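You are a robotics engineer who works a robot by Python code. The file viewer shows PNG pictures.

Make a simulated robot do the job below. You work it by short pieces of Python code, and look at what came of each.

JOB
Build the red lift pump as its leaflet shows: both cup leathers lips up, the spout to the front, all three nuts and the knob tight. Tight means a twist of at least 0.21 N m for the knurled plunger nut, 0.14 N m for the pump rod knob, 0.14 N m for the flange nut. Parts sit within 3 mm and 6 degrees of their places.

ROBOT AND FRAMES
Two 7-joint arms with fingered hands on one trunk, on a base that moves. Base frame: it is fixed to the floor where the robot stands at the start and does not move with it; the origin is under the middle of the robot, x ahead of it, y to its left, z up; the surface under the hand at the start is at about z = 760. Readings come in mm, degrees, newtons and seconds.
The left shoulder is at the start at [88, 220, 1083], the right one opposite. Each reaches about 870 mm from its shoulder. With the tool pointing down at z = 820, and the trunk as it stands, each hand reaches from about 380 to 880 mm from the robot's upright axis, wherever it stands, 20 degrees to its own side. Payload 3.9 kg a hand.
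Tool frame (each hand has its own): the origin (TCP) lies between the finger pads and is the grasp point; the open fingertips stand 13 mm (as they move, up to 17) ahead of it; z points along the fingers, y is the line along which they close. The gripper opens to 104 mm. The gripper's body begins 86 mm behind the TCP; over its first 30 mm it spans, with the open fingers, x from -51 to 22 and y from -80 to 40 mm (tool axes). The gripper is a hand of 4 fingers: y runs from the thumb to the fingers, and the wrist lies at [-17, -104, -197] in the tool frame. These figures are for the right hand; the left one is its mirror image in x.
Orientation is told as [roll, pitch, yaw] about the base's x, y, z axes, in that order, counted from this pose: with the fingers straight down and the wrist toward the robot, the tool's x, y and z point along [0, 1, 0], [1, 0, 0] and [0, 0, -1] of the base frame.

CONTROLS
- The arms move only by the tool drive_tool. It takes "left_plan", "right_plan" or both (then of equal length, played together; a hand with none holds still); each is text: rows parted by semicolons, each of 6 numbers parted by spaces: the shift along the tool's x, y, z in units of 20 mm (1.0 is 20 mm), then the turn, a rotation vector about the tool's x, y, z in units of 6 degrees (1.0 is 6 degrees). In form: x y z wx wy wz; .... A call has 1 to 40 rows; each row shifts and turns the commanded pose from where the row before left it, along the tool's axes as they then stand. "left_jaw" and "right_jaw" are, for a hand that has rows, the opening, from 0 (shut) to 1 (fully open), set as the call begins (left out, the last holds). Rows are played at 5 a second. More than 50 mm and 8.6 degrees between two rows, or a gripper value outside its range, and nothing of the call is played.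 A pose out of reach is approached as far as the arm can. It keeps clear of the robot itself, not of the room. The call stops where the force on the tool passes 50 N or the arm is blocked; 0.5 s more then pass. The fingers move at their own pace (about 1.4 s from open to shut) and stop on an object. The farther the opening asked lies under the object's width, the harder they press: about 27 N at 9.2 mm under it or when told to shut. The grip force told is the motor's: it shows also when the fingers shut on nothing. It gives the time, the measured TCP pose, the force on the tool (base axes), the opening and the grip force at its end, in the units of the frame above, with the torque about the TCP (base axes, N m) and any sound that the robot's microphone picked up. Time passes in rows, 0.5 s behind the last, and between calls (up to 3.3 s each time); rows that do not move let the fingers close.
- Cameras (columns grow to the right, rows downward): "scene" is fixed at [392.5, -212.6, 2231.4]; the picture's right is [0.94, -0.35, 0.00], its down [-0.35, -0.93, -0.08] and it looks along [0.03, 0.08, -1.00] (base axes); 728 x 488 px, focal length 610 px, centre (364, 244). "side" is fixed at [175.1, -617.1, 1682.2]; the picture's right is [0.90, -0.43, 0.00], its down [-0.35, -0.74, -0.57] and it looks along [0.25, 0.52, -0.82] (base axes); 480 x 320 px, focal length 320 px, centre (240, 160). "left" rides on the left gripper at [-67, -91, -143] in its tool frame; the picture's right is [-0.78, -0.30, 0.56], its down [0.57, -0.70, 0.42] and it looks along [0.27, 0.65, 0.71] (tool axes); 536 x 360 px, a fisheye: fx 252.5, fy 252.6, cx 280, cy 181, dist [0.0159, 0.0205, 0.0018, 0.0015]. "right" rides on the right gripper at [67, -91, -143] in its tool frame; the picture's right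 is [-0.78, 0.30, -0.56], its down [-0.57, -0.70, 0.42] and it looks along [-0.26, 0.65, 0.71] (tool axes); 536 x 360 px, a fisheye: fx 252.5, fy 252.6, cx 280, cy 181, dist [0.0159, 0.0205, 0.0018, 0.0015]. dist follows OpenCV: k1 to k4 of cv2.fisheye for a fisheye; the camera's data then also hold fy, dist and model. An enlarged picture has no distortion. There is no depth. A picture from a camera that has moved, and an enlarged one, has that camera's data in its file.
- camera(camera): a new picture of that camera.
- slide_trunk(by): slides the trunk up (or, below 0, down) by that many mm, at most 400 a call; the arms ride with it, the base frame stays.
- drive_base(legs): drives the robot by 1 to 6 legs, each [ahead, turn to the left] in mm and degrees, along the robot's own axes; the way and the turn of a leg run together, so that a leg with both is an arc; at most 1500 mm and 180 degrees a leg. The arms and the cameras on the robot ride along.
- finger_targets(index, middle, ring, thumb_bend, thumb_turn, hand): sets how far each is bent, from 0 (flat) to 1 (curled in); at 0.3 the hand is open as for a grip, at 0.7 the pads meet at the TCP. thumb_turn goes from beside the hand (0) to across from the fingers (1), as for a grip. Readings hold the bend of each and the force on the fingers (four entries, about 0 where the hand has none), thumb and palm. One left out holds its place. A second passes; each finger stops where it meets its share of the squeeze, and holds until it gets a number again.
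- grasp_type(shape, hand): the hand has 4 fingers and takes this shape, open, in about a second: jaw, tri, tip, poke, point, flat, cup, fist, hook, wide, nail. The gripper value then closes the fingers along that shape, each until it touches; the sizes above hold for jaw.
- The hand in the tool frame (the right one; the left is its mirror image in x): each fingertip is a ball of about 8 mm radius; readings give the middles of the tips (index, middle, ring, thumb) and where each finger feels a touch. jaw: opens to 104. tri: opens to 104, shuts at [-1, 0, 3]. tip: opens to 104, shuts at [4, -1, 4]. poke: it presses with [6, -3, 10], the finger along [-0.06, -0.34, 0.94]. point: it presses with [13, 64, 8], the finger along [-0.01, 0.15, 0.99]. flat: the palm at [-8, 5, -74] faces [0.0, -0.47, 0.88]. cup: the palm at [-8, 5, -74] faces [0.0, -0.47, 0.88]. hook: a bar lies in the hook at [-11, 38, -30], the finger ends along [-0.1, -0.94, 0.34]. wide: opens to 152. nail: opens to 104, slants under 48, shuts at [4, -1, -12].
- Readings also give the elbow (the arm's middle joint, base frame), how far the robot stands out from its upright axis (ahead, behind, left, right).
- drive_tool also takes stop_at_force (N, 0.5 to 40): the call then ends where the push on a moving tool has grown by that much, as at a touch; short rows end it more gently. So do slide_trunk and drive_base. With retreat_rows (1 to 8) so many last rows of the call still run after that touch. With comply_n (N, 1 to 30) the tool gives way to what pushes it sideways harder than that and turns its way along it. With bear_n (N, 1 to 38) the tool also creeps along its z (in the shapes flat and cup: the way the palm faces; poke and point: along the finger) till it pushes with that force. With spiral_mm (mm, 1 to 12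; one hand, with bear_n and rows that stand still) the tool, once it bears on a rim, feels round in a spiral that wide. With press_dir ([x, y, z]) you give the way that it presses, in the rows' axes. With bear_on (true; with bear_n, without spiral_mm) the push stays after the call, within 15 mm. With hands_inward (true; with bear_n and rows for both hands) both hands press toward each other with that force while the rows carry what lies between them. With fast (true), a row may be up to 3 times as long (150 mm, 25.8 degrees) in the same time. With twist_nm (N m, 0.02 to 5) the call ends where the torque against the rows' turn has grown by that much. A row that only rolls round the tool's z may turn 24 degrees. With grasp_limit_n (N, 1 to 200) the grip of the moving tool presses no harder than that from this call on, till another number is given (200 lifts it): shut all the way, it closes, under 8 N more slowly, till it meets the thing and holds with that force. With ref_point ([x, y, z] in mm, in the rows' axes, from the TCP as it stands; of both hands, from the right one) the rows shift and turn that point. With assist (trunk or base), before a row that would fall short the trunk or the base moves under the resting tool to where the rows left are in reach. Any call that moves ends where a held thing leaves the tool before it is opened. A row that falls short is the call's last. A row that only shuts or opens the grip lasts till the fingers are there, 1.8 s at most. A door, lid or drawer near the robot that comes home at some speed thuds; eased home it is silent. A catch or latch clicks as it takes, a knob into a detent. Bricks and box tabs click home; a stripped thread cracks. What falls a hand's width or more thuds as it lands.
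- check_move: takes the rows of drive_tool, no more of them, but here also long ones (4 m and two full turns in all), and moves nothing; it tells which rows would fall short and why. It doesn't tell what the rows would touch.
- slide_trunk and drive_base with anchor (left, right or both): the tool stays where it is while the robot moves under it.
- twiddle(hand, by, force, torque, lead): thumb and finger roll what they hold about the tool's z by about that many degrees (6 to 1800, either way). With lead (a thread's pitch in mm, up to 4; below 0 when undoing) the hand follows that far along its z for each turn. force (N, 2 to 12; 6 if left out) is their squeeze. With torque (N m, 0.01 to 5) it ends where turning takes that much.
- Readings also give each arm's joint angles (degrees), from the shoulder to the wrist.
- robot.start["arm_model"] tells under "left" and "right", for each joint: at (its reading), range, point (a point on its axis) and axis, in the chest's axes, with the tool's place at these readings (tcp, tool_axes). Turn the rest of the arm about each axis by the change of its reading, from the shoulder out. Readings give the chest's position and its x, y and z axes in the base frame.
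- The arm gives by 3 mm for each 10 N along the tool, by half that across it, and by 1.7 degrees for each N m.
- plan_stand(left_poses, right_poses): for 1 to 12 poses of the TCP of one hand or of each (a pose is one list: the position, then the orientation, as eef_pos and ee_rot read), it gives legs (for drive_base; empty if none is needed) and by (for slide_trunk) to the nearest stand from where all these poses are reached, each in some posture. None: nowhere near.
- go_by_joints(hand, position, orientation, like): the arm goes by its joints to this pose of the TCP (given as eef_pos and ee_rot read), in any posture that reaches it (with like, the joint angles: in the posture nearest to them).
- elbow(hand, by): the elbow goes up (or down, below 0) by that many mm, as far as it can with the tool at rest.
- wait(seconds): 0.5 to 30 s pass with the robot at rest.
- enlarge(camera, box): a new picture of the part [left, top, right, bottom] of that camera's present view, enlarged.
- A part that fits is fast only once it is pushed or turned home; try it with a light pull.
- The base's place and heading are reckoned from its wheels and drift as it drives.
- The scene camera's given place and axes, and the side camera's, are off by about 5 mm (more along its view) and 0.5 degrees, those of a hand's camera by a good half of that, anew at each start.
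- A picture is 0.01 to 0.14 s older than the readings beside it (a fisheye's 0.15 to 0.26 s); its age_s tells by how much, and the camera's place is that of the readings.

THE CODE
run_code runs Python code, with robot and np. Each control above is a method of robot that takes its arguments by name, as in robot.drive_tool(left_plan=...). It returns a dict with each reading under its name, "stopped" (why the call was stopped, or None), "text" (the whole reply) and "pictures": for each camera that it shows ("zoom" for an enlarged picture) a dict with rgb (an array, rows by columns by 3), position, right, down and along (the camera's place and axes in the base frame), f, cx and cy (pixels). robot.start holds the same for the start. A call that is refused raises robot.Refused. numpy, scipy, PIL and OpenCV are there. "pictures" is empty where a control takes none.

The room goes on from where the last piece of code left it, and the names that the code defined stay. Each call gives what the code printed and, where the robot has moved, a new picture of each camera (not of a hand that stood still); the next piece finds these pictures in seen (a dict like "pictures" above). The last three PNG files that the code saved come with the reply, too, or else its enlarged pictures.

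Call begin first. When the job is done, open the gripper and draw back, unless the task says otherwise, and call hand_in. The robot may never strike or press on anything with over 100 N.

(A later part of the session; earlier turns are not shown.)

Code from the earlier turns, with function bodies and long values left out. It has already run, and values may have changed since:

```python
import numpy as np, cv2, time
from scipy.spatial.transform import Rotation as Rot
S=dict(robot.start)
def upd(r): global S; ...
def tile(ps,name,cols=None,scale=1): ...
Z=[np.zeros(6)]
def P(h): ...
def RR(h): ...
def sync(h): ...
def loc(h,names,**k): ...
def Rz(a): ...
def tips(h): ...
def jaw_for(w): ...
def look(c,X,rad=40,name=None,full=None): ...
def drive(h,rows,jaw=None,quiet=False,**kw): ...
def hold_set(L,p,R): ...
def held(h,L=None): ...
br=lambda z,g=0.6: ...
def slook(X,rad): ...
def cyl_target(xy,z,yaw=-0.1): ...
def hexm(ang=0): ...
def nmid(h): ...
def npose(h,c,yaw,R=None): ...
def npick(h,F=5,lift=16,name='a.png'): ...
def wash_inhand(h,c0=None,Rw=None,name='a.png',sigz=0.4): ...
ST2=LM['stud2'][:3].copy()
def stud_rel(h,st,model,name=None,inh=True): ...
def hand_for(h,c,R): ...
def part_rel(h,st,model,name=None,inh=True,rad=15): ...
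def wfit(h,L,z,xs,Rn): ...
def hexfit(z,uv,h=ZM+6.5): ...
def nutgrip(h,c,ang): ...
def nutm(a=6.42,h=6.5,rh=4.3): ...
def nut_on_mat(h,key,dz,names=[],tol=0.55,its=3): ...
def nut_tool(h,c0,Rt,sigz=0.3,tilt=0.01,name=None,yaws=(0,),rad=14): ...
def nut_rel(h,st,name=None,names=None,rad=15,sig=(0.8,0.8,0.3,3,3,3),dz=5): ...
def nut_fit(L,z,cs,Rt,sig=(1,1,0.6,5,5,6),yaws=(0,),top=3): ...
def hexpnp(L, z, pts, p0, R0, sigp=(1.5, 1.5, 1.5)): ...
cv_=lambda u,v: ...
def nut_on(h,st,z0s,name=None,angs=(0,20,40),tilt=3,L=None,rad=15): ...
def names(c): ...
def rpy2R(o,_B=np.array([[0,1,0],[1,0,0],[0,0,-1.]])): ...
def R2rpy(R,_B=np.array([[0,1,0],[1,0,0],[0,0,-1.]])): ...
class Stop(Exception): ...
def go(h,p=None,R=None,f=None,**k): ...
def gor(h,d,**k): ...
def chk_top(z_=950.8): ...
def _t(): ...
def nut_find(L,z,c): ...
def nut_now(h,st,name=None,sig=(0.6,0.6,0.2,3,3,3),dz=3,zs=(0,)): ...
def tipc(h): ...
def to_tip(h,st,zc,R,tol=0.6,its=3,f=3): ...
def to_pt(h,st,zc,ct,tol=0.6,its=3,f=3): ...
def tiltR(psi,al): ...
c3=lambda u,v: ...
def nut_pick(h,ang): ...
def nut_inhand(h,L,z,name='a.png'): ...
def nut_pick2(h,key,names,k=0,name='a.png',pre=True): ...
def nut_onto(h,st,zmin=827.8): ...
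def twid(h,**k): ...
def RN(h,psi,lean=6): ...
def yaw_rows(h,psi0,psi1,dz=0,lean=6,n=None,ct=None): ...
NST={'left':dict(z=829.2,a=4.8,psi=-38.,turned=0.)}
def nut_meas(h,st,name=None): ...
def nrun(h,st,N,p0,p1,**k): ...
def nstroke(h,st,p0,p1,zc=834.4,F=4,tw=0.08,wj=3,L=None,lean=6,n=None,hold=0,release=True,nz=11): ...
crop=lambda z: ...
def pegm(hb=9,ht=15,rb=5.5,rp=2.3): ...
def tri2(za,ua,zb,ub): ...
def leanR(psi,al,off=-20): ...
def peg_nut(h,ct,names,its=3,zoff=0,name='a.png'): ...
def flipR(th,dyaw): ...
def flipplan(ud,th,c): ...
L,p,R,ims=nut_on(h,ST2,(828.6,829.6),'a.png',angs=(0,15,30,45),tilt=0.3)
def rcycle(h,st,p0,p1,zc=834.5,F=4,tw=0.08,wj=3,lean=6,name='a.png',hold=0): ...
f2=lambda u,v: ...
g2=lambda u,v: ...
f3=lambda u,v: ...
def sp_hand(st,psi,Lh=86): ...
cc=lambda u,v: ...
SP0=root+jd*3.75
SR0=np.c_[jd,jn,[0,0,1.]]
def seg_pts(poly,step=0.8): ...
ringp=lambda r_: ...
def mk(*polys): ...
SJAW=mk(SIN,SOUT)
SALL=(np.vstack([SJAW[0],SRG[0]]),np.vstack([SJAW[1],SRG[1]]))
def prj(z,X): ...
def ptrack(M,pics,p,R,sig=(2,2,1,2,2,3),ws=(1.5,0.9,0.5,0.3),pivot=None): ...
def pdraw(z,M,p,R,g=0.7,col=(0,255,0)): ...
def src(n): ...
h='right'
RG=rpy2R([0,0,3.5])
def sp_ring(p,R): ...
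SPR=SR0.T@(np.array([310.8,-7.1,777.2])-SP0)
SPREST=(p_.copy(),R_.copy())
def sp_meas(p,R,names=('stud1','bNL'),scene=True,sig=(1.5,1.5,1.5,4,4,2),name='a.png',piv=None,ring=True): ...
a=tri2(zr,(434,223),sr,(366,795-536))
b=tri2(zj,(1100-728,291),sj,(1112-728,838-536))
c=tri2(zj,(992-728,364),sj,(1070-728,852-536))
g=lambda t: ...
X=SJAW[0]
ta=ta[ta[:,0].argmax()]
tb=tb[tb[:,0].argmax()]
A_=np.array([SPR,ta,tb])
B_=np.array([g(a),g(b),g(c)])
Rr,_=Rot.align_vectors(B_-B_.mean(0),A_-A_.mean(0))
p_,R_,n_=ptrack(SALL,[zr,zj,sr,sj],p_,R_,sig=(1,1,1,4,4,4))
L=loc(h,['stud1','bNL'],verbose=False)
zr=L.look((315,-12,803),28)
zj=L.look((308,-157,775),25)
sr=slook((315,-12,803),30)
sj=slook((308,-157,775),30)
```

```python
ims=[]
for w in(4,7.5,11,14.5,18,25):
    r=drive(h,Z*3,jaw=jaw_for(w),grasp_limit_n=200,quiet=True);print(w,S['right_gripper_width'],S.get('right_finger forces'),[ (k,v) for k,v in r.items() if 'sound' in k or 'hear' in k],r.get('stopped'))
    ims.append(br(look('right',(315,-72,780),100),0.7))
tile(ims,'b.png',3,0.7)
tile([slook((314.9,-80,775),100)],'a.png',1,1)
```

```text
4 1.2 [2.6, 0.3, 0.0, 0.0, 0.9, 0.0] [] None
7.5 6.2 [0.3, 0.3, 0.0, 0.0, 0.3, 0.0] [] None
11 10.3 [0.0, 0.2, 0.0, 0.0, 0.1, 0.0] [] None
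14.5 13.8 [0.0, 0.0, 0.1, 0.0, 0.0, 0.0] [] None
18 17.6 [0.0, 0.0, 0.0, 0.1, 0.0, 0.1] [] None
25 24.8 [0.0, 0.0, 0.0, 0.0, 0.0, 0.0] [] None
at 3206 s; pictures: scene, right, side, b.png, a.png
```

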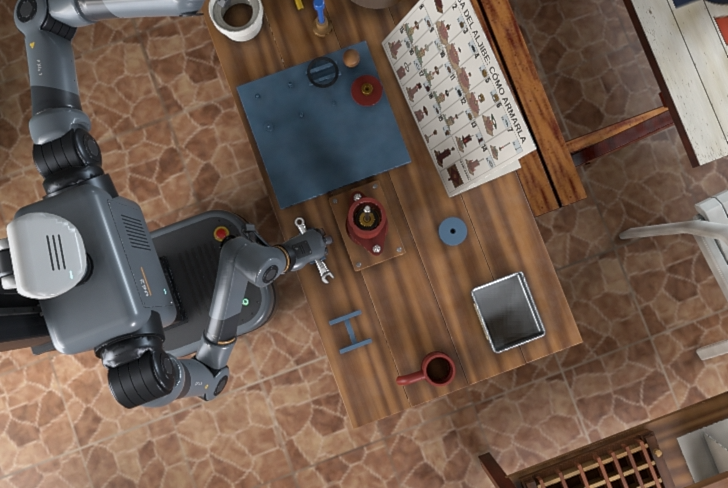

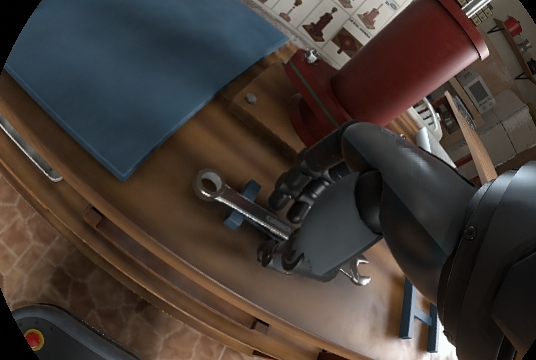

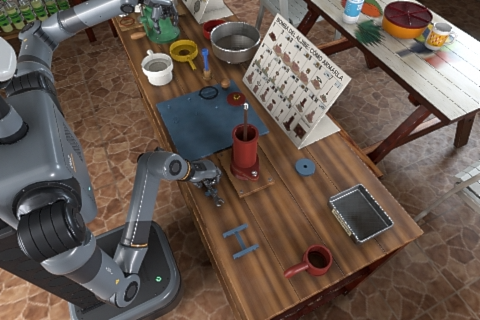

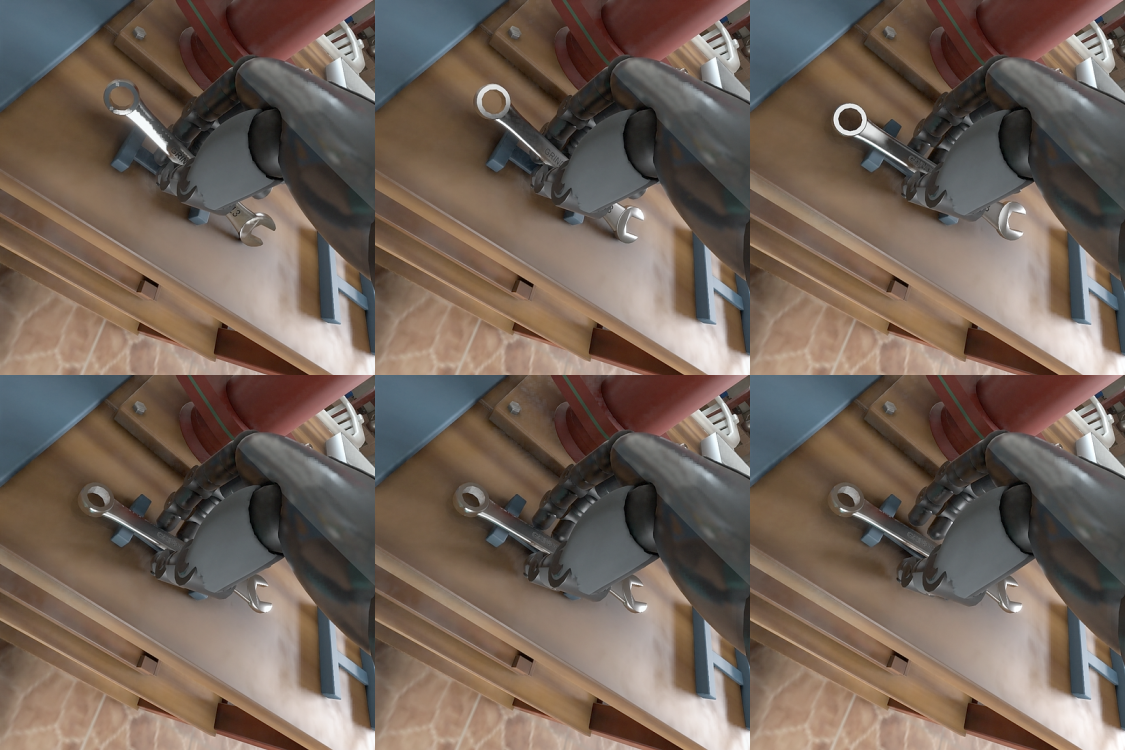

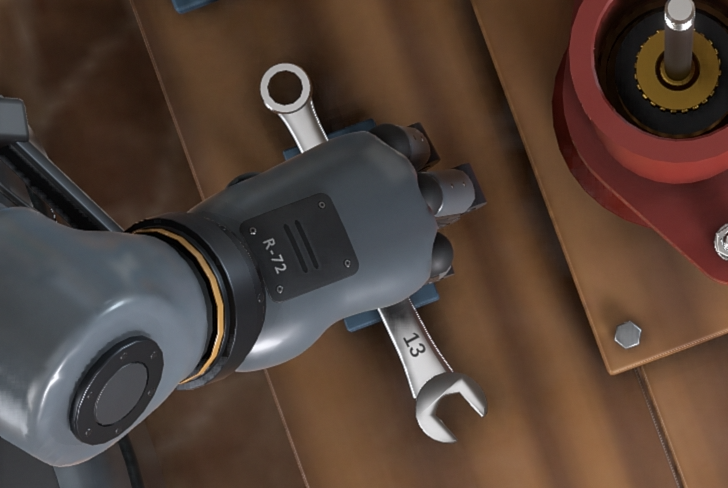

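```python
r=robot.enlarge(camera='scene',box=[380,20,500,110]);z1=r['pictures']['zoom']
r=robot.enlarge(camera='scene',box=[405,90,525,200]);z2=r['pictures']['zoom']
r=robot.enlarge(camera='side',box=[235,10,345,150]);z3=r['pictures']['zoom']
from PIL import Image
a=Image.fromarray(z1['rgb']).rotate(118,expand=True);b=Image.fromarray(z2['rgb']).rotate(118,expand=True)
a.save('a.png');b.save('b.png');Image.fromarray(z3['rgb']).save('c.png')
```

```text
at 3206 s; pictures: a.png, b.png, c.png
```

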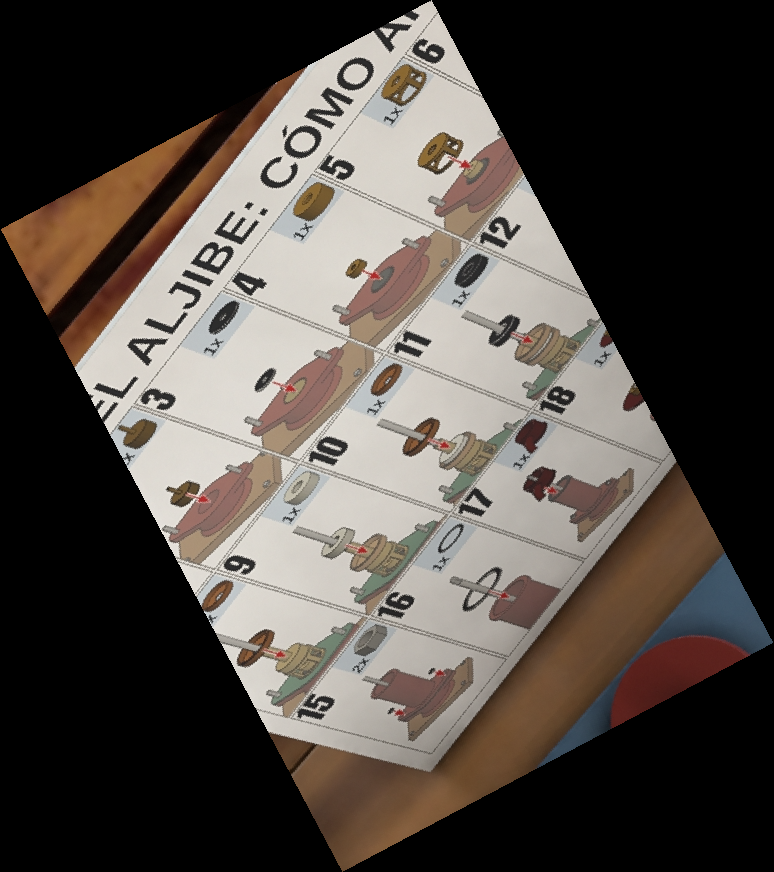

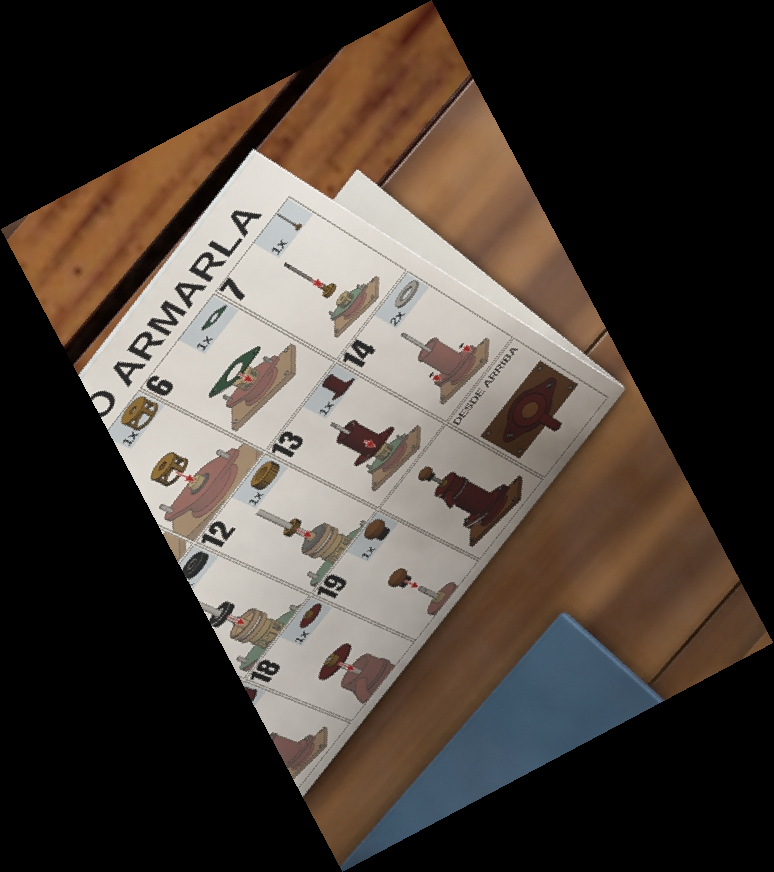

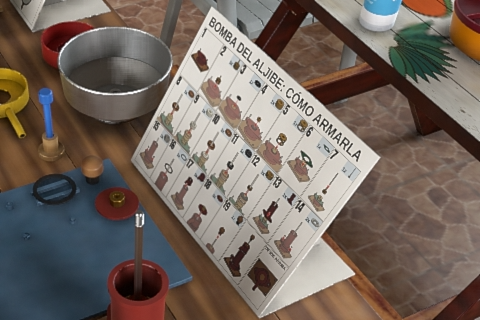

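```python
_prj=prj
def prj(z,X):
    X=np.asarray(X,float)
    if X.ndim==2 and len(X)==0: return np.zeros((0,2))
    return _prj(z,X)
gor(h,(0,0,2),step=3,hold=1)
sr=slook((310,-10,777),30);sj=slook((322,-157,775),30)
best=None
for dx in(0,3,6):
  for da in(0,3,6):
    t=ptrack(SALL,[sr,sj],SP0+[dx,-2,0],Rz(da)@SR0,sig=(3,3,0.2,0.2,0.2,3),ws=(2.5,1.5,0.9,0.5,0.3))
    if best is None or t[2]>best[2]: best=t
L,p_,R_=sp_meas(best[0],best[1],sig=(1,1,0.5,0.3,0.3,1))
```

```text
R pos [313.3 -70.  778.6] rot [ 0.4 -0.5  3.5] F [ 0.3 -0.2  0. ] T [ 0.   -0.03  0.01] w 24.8 gf 0.0 t 3206.8
  extra {'stops so far': '2, the hardest at 74 N'}
spanner [ 325.61 -159.8   775.71] [ -0.13   0.35 -68.63] inl 396 | hand [313.   -70.73 778.46] rel [-89.67   7.25   2.24] ring rel [60.32 -3.52  0.59]
at 3207 s; pictures: scene, side, a.png
```

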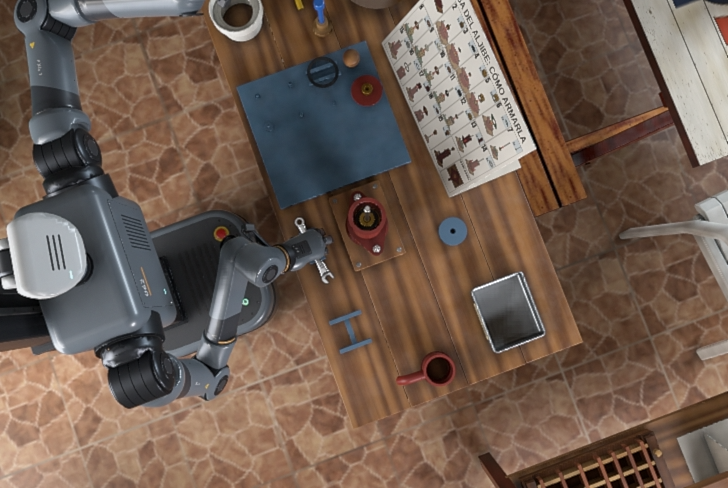

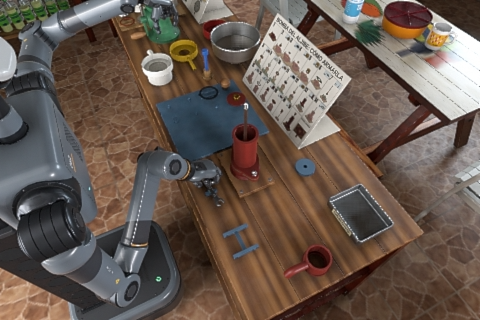

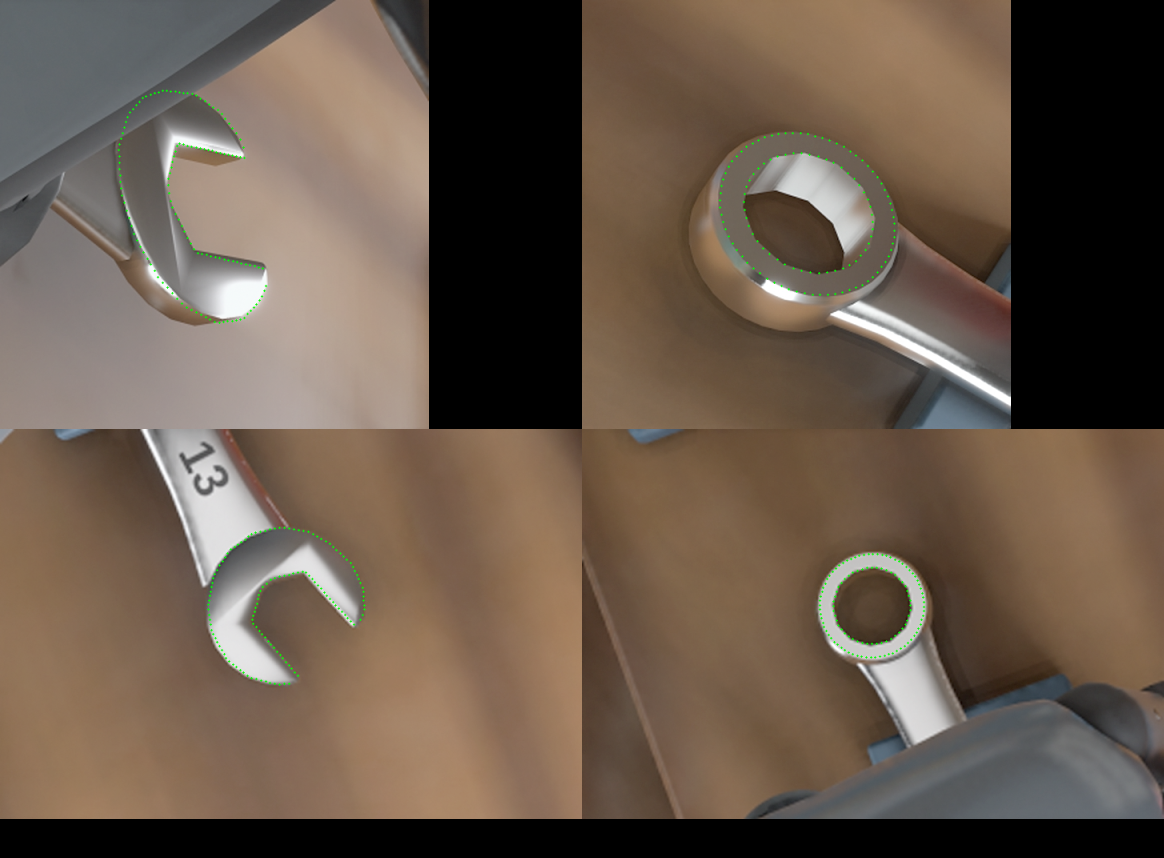

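```python
def sp_grip_pose(p,R,d,z):
    rg=sp_ring(p,R);u=(rg-p);u[2]=0;u/=np.linalg.norm(u)
    psi=np.degrees(np.arctan2(u[1],u[0]))-90
    c=p+u*d;c[2]=z;Rh=rpy2R([0,0,psi+0.5]);return c+Rh[:,1]*0.6,Rh
gp,gR=sp_grip_pose(p_,R_,80,777.2);print(gp,R2rpy(gR))
go(h,gp+[0,0,1],gR,f=4,step=4,hold=1);go(h,gp,gR,f=4,hold=1)
r=drive(h,Z*3,jaw=jaw_for(16.5),quiet=True)
r=drive(h,Z*4,jaw=jaw_for(10.5));print(tips(h))
L,p_,R_=sp_meas(p_,R_,sig=(1.5,1.5,1,3,1,2));hold_set(L,p_,R_)
```

```text
[315.71 -80.4  777.2 ] [0.   0.   8.04]
R pos [314.7 -78.  777.1] rot [ 0.  -0.2  8.1] F [ 0.  -0.6 -0.2] T [0.02 0.   0.01] w 24.8 gf 0.1 t 3208.3
  extra {'stops so far': '2, the hardest at 74 N'}
R pos [313.9 -80.  775.9] rot [ 0.1 -0.2  8. ] F [-0.2  0.3  0. ] T [-0.02  0.03 -0.03] w 24.8 gf 0.0 t 3208.9
  extra {'stops so far': '2, the hardest at 74 N'}
R pos [313.9 -80.  775.6] rot [ 0.1 -0.2  8. ] F [-0.3   0.31 -0.23] T [0.   0.04 0.02] w 14.5 gf 16.4 t 3211.4
   touch [[7.9, 9.2, 1.5], [-11.1, 8.0, 1.7], None, [0.1, -5.7, 0.9]] ff [6.0, 5.5, 0.0, 0.1, 11.8]
  STOPPED: stopped in row 1 (right hand): the held thing left the tool; the commanded pose is now the measured one
  extra {'stops so far': '2, the hardest at 74 N'}
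[[  8.3  14.    3.4]
 [-11.1  13.2   3.6]
 [-29.9  -6.3 -56.3]
 [  0.1 -11.4   2.5]]
spanner [ 325.25 -159.78  774.72] [ -2.16   0.35 -69.45] inl 292 | hand [315.88 -80.89 776.21] rel [-79.42  -1.81   1.47] ring rel [70.91  1.81  0.26]
at 3212 s; pictures: scene, right, side, a.png
```

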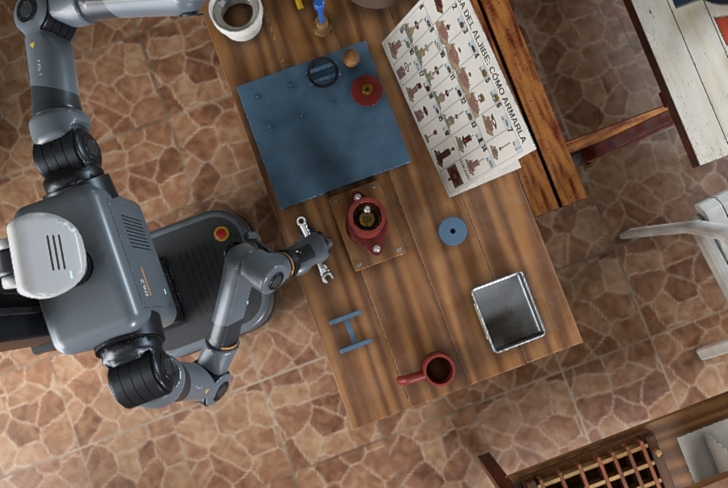

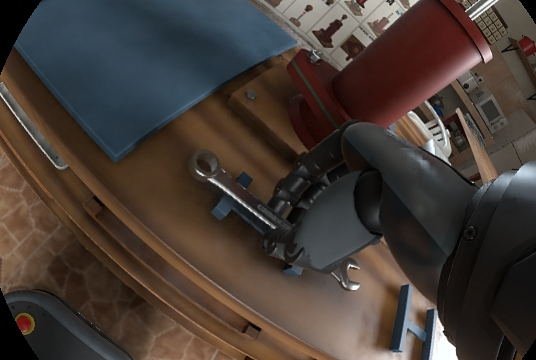

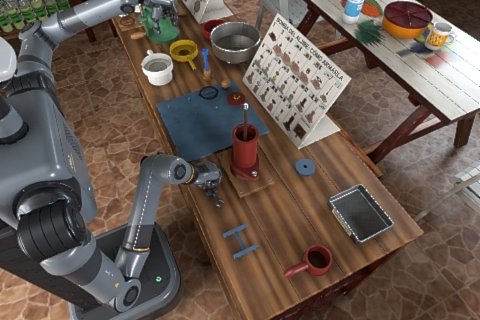

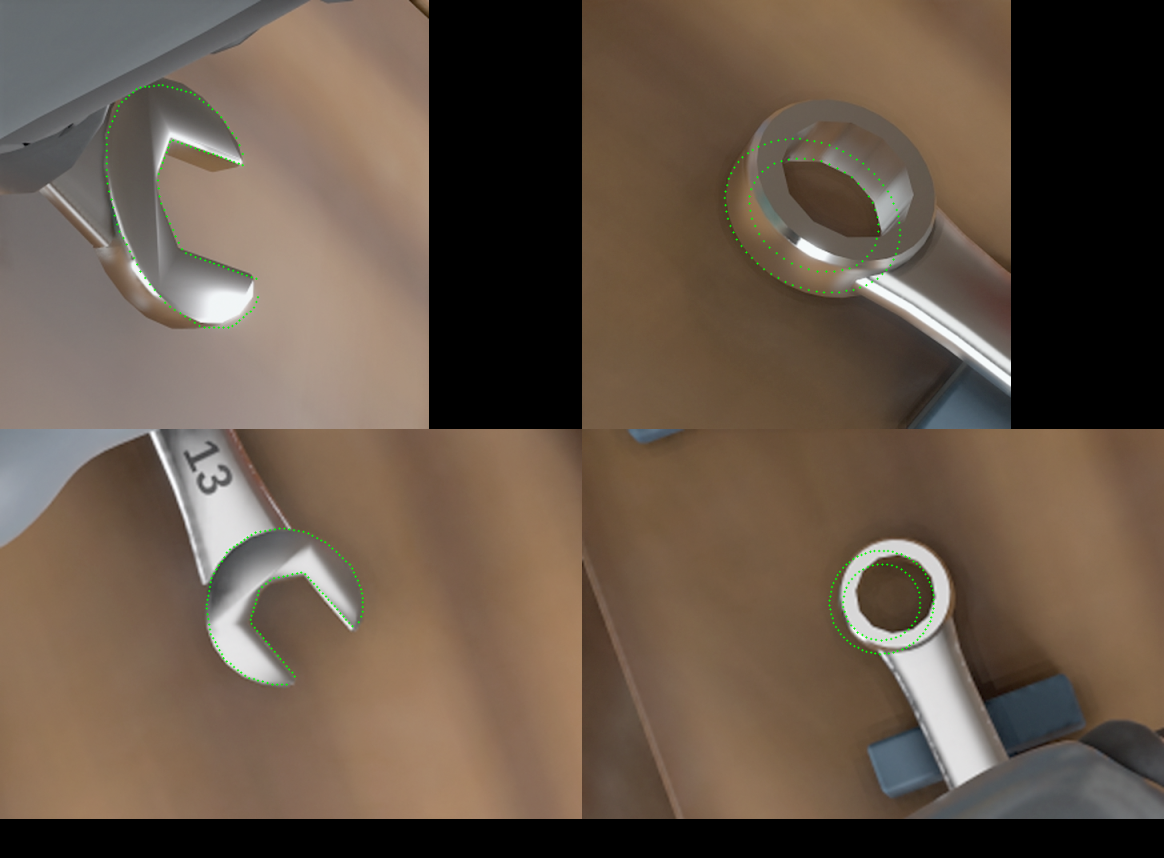

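```python
def st_():
    print(round(S['clock'],1) if 'clock' in S else '', 'w',S['right_gripper_width'],'gf',S['right_finger_force'],'ff',S['right_finger forces'],'\n   touch',S.get('right_touch'),'\n   tips',tips(h)[[0,1,3]].tolist())
sync(h);upd(robot.wait(seconds=0.5));st_()
tile([br(look('right',(315,-72,780),100),0.7),slook((314.9,-80,775),100)],'a.png',2,1)
```

```text
3212.4 w 13.7 gf 9.7 ff [3.0, 3.7, 0.0, 0.0, 6.9, 0.0] 
   touch [[8.1, 7.9, 1.9], [-10.7, 6.0, 2.4], None, [0.4, -5.9, 1.9]] 
   tips [[7.7, 13.7, 2.7], [-11.1, 13.2, 3.6], [0.0, -11.7, 2.0]]
at 3213 s; pictures: scene, side, a.png
```

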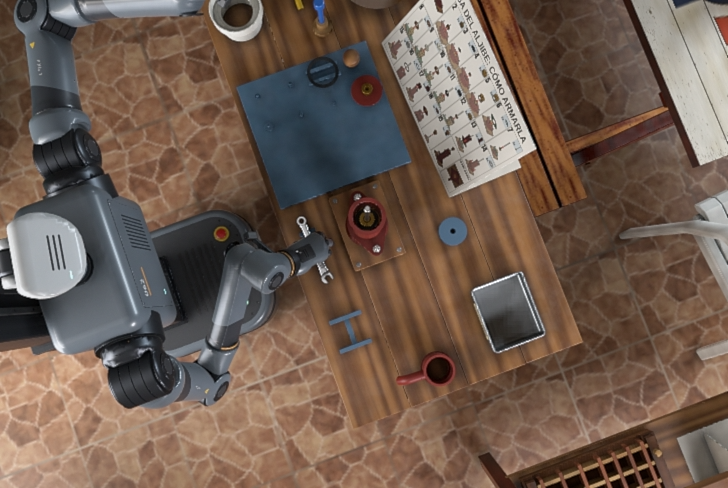

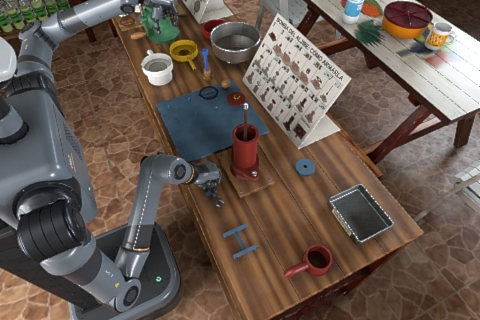

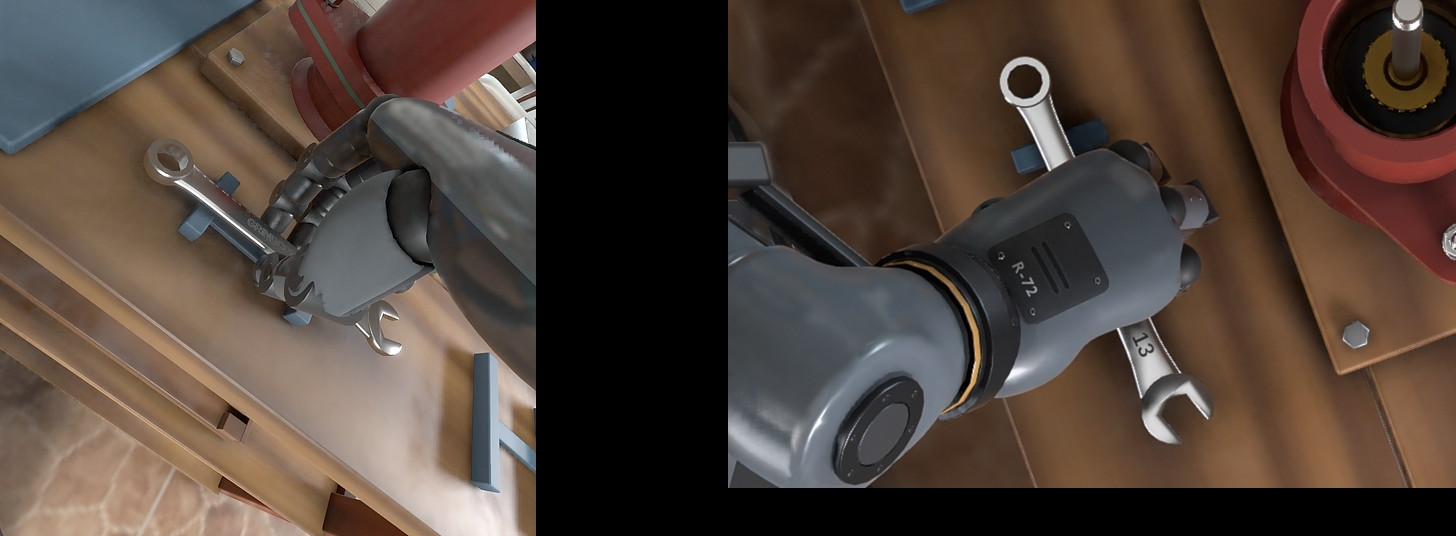

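```python
def sp_ang(R):
    u=R@SPR*[1,1,1];ax=R@np.r_[SPR[:2],0];ax/=np.linalg.norm(ax);side=np.cross(R[:,2],ax)
    return np.round([np.degrees(np.arcsin(side[2])),np.degrees(np.arcsin(ax[2])),np.degrees(np.arctan2(R[1,0],R[0,0]))],1) # roll,pitch(ring up +),jaw dir
def sp_meas(p,R,names=('stud1','bNL'),scene=True,sig=(1.5,1.5,1.5,5,5,2),name='a.png',ring=True,starts=((0,0),(2,0),(-2,0),(4,0),(0,8),(0,-8)),L=None):
    L=L or loc(h,list(names),verbose=False)
    pics=[L.look(p,22),L.look(sp_ring(p,R),24)]
    if scene: pics+=[slook(p,25)]+([slook(sp_ring(p,R),25)] if ring else [])
    ax=R@np.r_[SPR[:2],0];ax/=np.linalg.norm(ax);side=np.cross(ax,R[:,2]);c=p+ax*79-R[:,2]*3
    res=[]
    for dp,dr in starts:
        D=Rot.from_rotvec(np.radians(side*dp+ax*dr)).as_matrix()
        res.append(ptrack(SALL,pics,c+D@(p-c),D@R,sig=sig,ws=(2,1.2,0.8,0.5,0.3),pivot=c))
    p2,R2,n=max(res,key=lambda x:x[2])
    t=ptrack(SALL,pics,p2,R2,sig=sig,ws=(0.8,0.5,0.3),pivot=c)
    if t[2]>=n-5: p2,R2,n=t
    print('t',S['clock'],'spanner',p2,'roll/pitch/dir',sp_ang(R2),'inl',n,'| hand',L.p,'rel',L.R.T@(p2-L.p),'ring rel',L.R.T@(sp_ring(p2,R2)-L.p))
    if name: tile([pdraw(z,SALL,p2,R2) for z in pics],name,2,0.7)
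    return L,p2,R2
L,p_,R_=sp_meas(p_,R_);hold_set(L,p_,R_)
gor(h,(0,0,4),step=2,hold=1);st_()
L,p_,R_=sp_meas(*held(h));hold_set(L,p_,R_)
upd(robot.wait(seconds=3));st_()
L,p_,R_=sp_meas(*held(h),name='b.png');hold_set(L,p_,R_)
```

```text
t 3212.9 spanner [ 324.53 -159.91  774.63] roll/pitch/dir [  3.   -0.3 -70. ] inl 310 | hand [315.99 -80.89 776.25] rel [-79.43  -2.66   1.59] ring rel [70.87  2.32  0.76]
R pos [315.3 -79.7 780.5] rot [ 0.1 -0.2  8. ] F [-0.2 -0.6 -1.8] T [ 0.01 -0.03  0.04] w 12.5 gf 5.3 t 3214.0
   touch [[7.2, 7.0, 1.7], [-10.9, 6.9, 3.4], None, [-1.7, -6.3, 2.5]] ff [2.3, 2.6, 0.0, 0.0, 4.9]
  extra {'stops so far': '2, the hardest at 74 N'}
3214.0 w 12.5 gf 5.3 ff [2.3, 2.6, 0.0, 0.0, 4.9, 0.1] 
   touch [[7.2, 7.0, 1.7], [-10.9, 6.9, 3.4], None, [-1.7, -6.3, 2.5]] 
   tips [[8.1, 13.0, 3.5], [-11.1, 13.2, 3.6], [0.1, -12.8, 1.6]]
t 3214.5 spanner [ 324.45 -159.47  771.43] roll/pitch/dir [  1.3   2.9 -70.7] inl 299 | hand [316.1  -80.67 780.24] rel [-79.21  -2.84   8.65] ring rel [70.75  4.14 -0.28]
3217.5 w 12.8 gf 6.7 ff [2.3, 2.8, 0.0, 0.0, 5.2, 0.0] 
   touch [[7.6, 8.0, 2.6], [-11.0, 6.2, 3.5], None, [0.2, -6.9, 2.2]] 
   tips [[7.6, 13.9, 3.6], [-10.9, 13.3, 3.0], [0.1, -12.8, 1.6]]
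t 3218.0 spanner [ 323.77 -159.71  772.35] roll/pitch/dir [  0.9   2.6 -71.1] inl 340 | hand [316.05 -80.71 780.21] rel [-79.31  -3.47   7.71] ring rel [70.64  4.53 -0.46]
at 3218 s; pictures: scene, right, side, a.png, b.png
```

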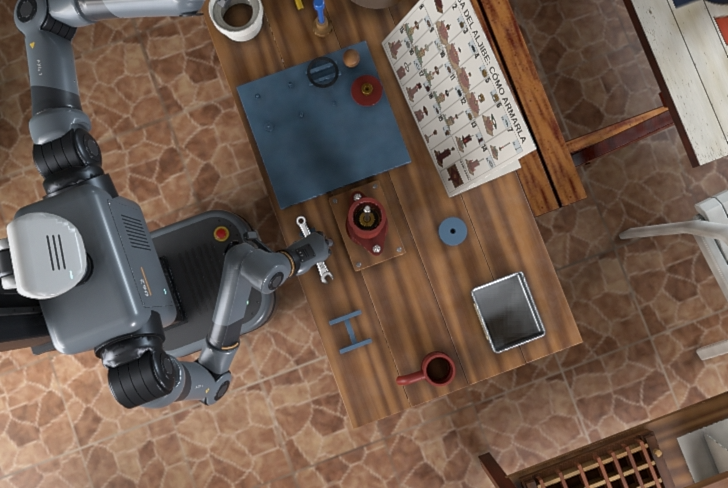

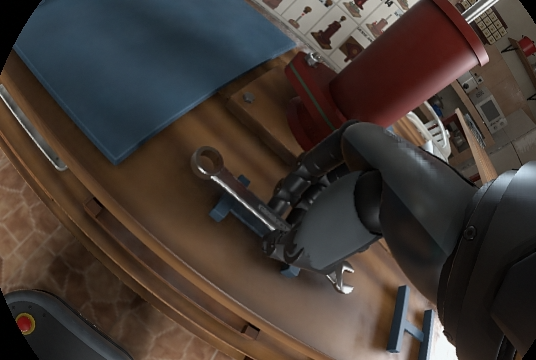

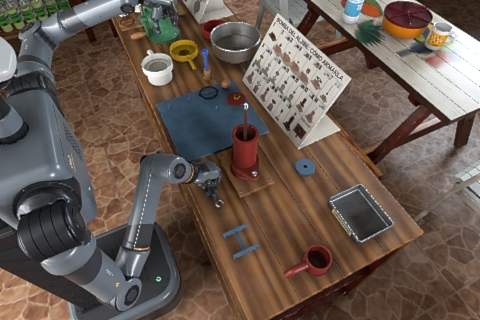

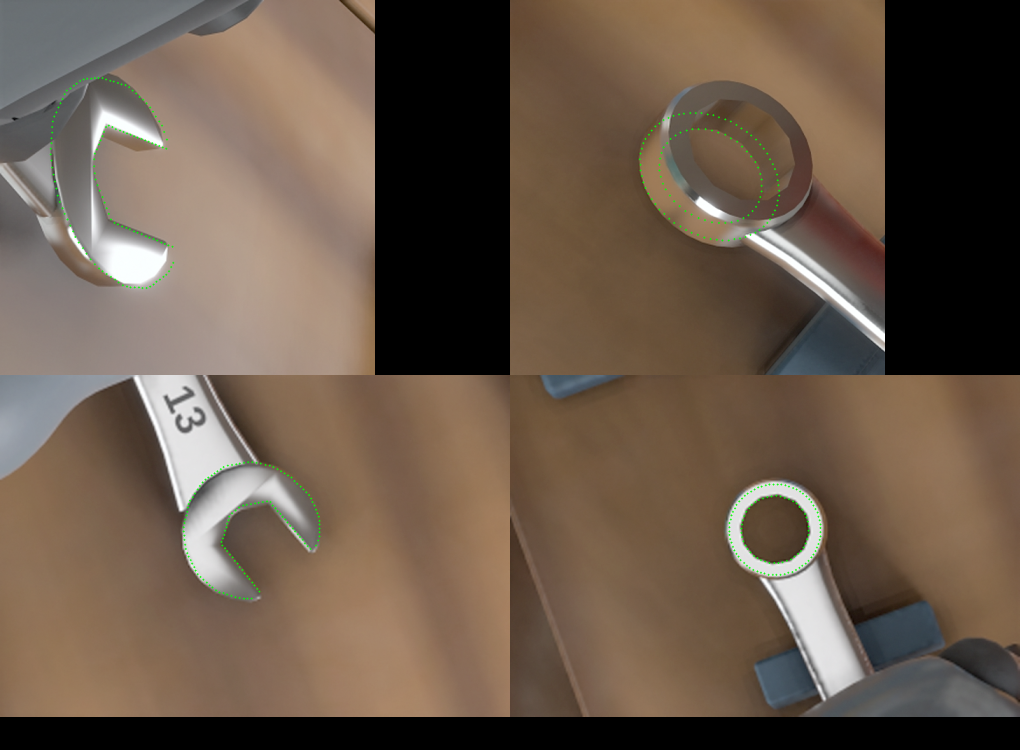

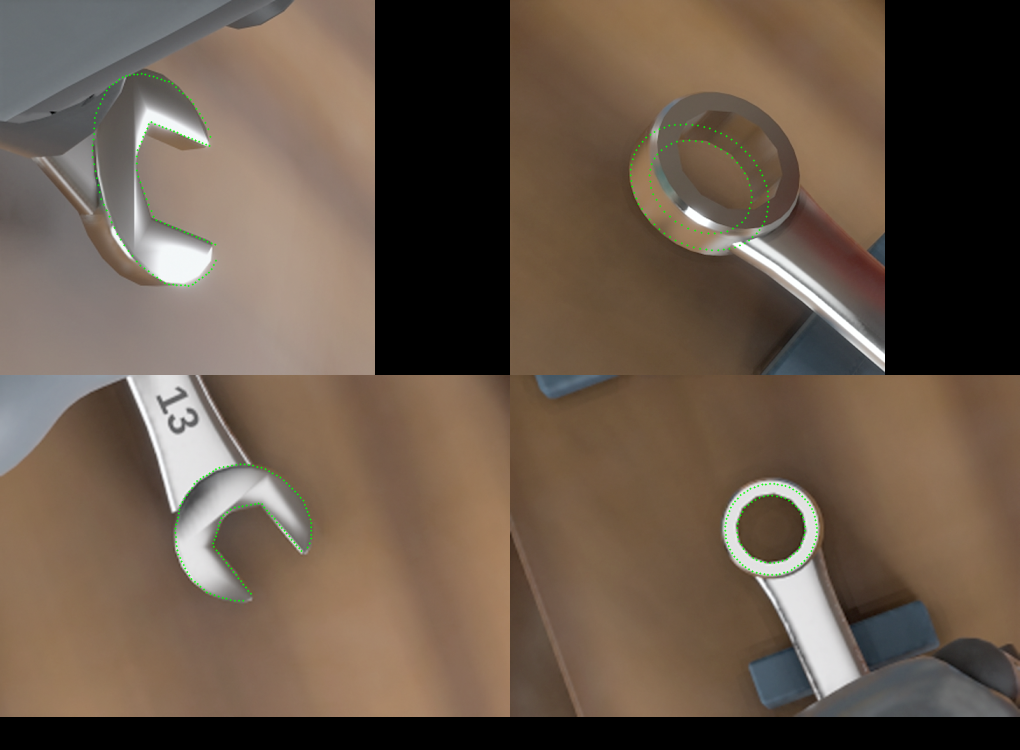

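```python
go(h,P(h)+[-1.0,2.6,-3.8],Rz(-1.5)@RR(h),f=4,step=2,hold=1)
r=drive(h,Z*3,jaw=jaw_for(17),grasp_limit_n=200,quiet=True)
r=drive(h,Z*3,jaw=jaw_for(26),quiet=True);st_()
gor(h,(0,0,25),step=6,f=4)
gor(h,(0,0,40),step=15,hold=1)
sr=slook((310,-8,777),30);sj=slook((321,-157,775),30)
best=None
for dx in(0,3):
  for da in(0,2):
    t=ptrack(SALL,[sr,sj],SP0+[dx,0,0],Rz(da)@SR0,sig=(3,3,0.2,0.2,0.2,3),ws=(2.5,1.5,0.9,0.5,0.3))
    if best is None or t[2]>best[2]: best=t
print(best[0],sp_ang(best[1]),best[2],SPREST[0])
tile([br(look('right',(315,-72,775),100),0.7),slook((314.9,-80,775),100)],'a.png',2,1)
```

```text
R pos [313.7 -78.6 775.3] rot [ 0.1 -0.1  6.4] F [ 0.2 -0.7 -0.4] T [ 0.   -0.02  0.  ] w 11.6 gf 5.2 t 3219.0
   touch [[7.0, 8.2, 2.8], [-10.3, 6.6, 3.6], None, [-0.7, -5.5, 3.6]] ff [2.0, 3.4, 0.0, 0.0, 5.5]
  extra {'stops so far': '2, the hardest at 74 N'}
3221.4 w 25.8 gf 0.0 ff [0.0, 0.0, 0.1, 0.0, 0.1, 0.0] 
   touch [[7.0, 8.2, 2.8], [-10.3, 6.6, 3.6], None, [-0.7, -5.5, 3.6]] 
   tips [[9.3, 20.4, 4.4], [-10.6, 20.8, 4.4], [0.3, -22.1, 2.9]]
R pos [314.6 -77.1 800.4] rot [ 0.1 -0.2  6.5] F [-0.6 -0.5 -0.1] T [-0.01  0.01 -0.05] w 25.8 gf 0.0 t 3222.8
  extra {'stops so far': '2, the hardest at 74 N'}
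R pos [314.3 -78.1 840.7] rot [ 0.2 -0.1  6.5] F [-0.3 -0.2  1.1] T [0. 0. 0.] w 25.8 gf 0.1 t 3223.8
  extra {'stops so far': '2, the hardest at 74 N'}
[ 321.79 -157.84  775.49] [  0.    0.  -71.3] 213 [ 320.16 -157.05  775.66]
at 3224 s; pictures: scene, right, side, a.png
```

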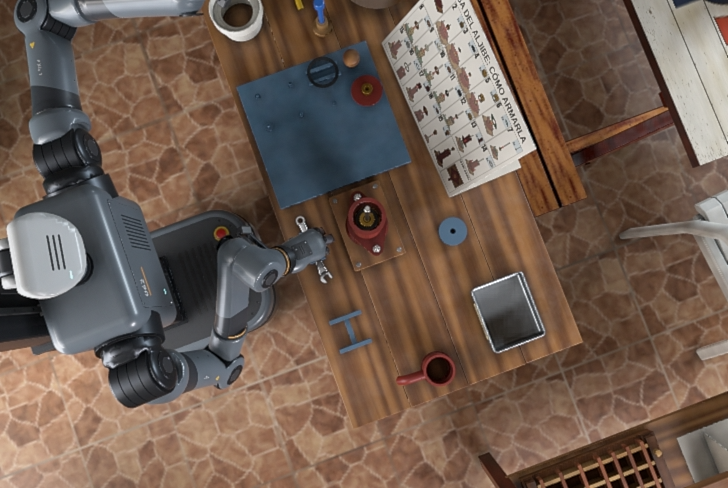

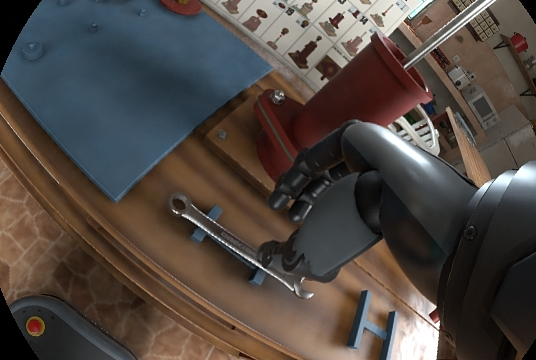

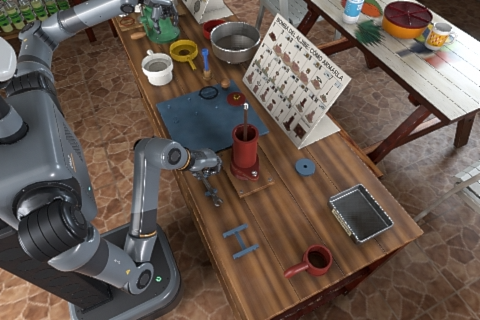

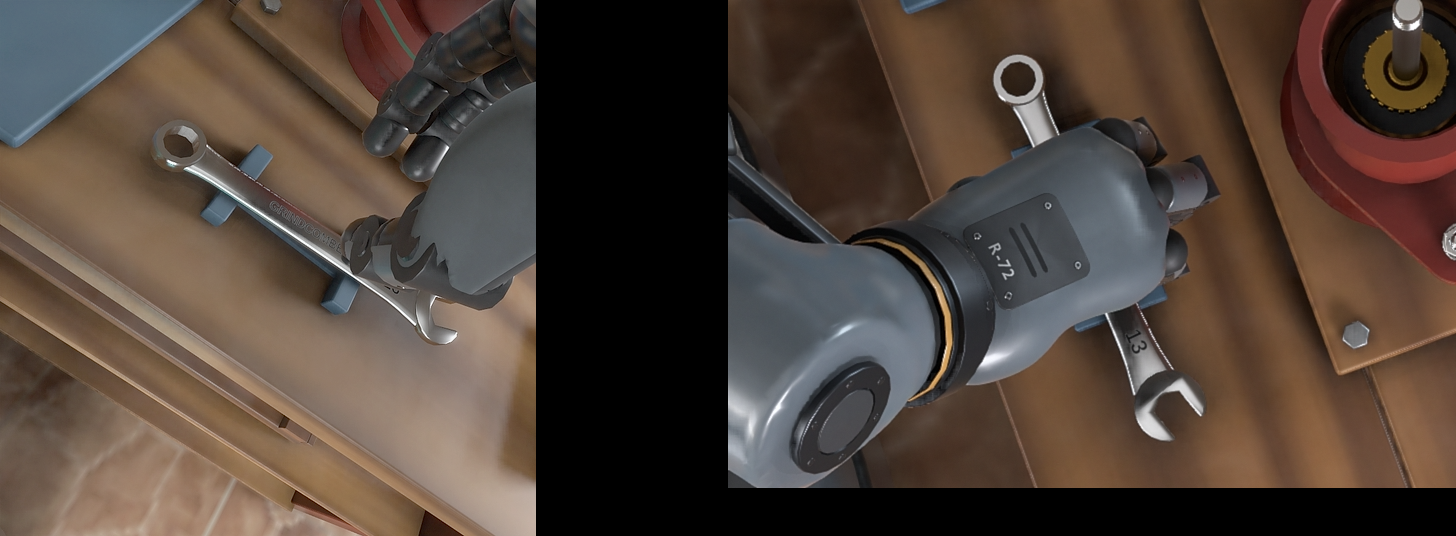

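```python
import linecache
ks=sorted([k for k in linecache.cache if str(k).startswith('code')],key=lambda k:int(k[4:]))
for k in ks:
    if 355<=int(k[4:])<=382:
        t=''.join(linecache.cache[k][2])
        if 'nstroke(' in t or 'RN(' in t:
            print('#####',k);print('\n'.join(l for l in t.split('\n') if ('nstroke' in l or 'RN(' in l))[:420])
h='right'
go(h,(330,-150,880),rpy2R([0,0,10]),step=20,f=6)
go(h,(400,-240,890),rpy2R([0,0,15]),step=20,f=6)
r=robot.grasp_type(shape='tip',hand=h);upd(r)
r=drive(h,Z*6,jaw=jaw_for(22),quiet=True)
go(h,[458,-185,876],RN(h,15),step=14,f=5)
go(h,np.r_[ST2[:2],855]-RN(h,15)@tipc(h),RN(h,15),step=8,hold=1,f=3)
NST[h]['psi']=15.
L,im=nut_meas(h,ST2,'a.png');print(NST[h],L.p+L.R@tipc(h),tips(h))
```

```text
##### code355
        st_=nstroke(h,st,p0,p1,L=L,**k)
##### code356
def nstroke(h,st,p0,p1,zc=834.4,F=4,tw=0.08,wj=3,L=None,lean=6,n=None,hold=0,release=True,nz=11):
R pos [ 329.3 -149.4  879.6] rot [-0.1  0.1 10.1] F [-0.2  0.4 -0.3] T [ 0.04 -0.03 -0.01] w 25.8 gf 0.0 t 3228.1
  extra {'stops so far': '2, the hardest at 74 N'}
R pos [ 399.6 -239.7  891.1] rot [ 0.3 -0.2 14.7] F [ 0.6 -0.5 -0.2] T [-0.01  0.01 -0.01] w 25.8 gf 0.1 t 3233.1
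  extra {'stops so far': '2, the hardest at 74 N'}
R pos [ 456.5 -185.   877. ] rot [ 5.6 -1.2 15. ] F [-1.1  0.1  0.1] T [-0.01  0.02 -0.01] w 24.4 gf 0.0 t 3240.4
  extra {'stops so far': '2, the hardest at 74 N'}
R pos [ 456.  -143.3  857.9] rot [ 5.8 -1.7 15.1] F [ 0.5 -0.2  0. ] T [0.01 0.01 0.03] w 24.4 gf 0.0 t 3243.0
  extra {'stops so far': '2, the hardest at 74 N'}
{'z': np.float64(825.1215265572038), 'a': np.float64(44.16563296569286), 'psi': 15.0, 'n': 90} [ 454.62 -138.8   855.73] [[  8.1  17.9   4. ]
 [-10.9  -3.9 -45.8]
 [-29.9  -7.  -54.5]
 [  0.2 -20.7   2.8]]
at 3244 s; pictures: scene, right, side, a.png
```

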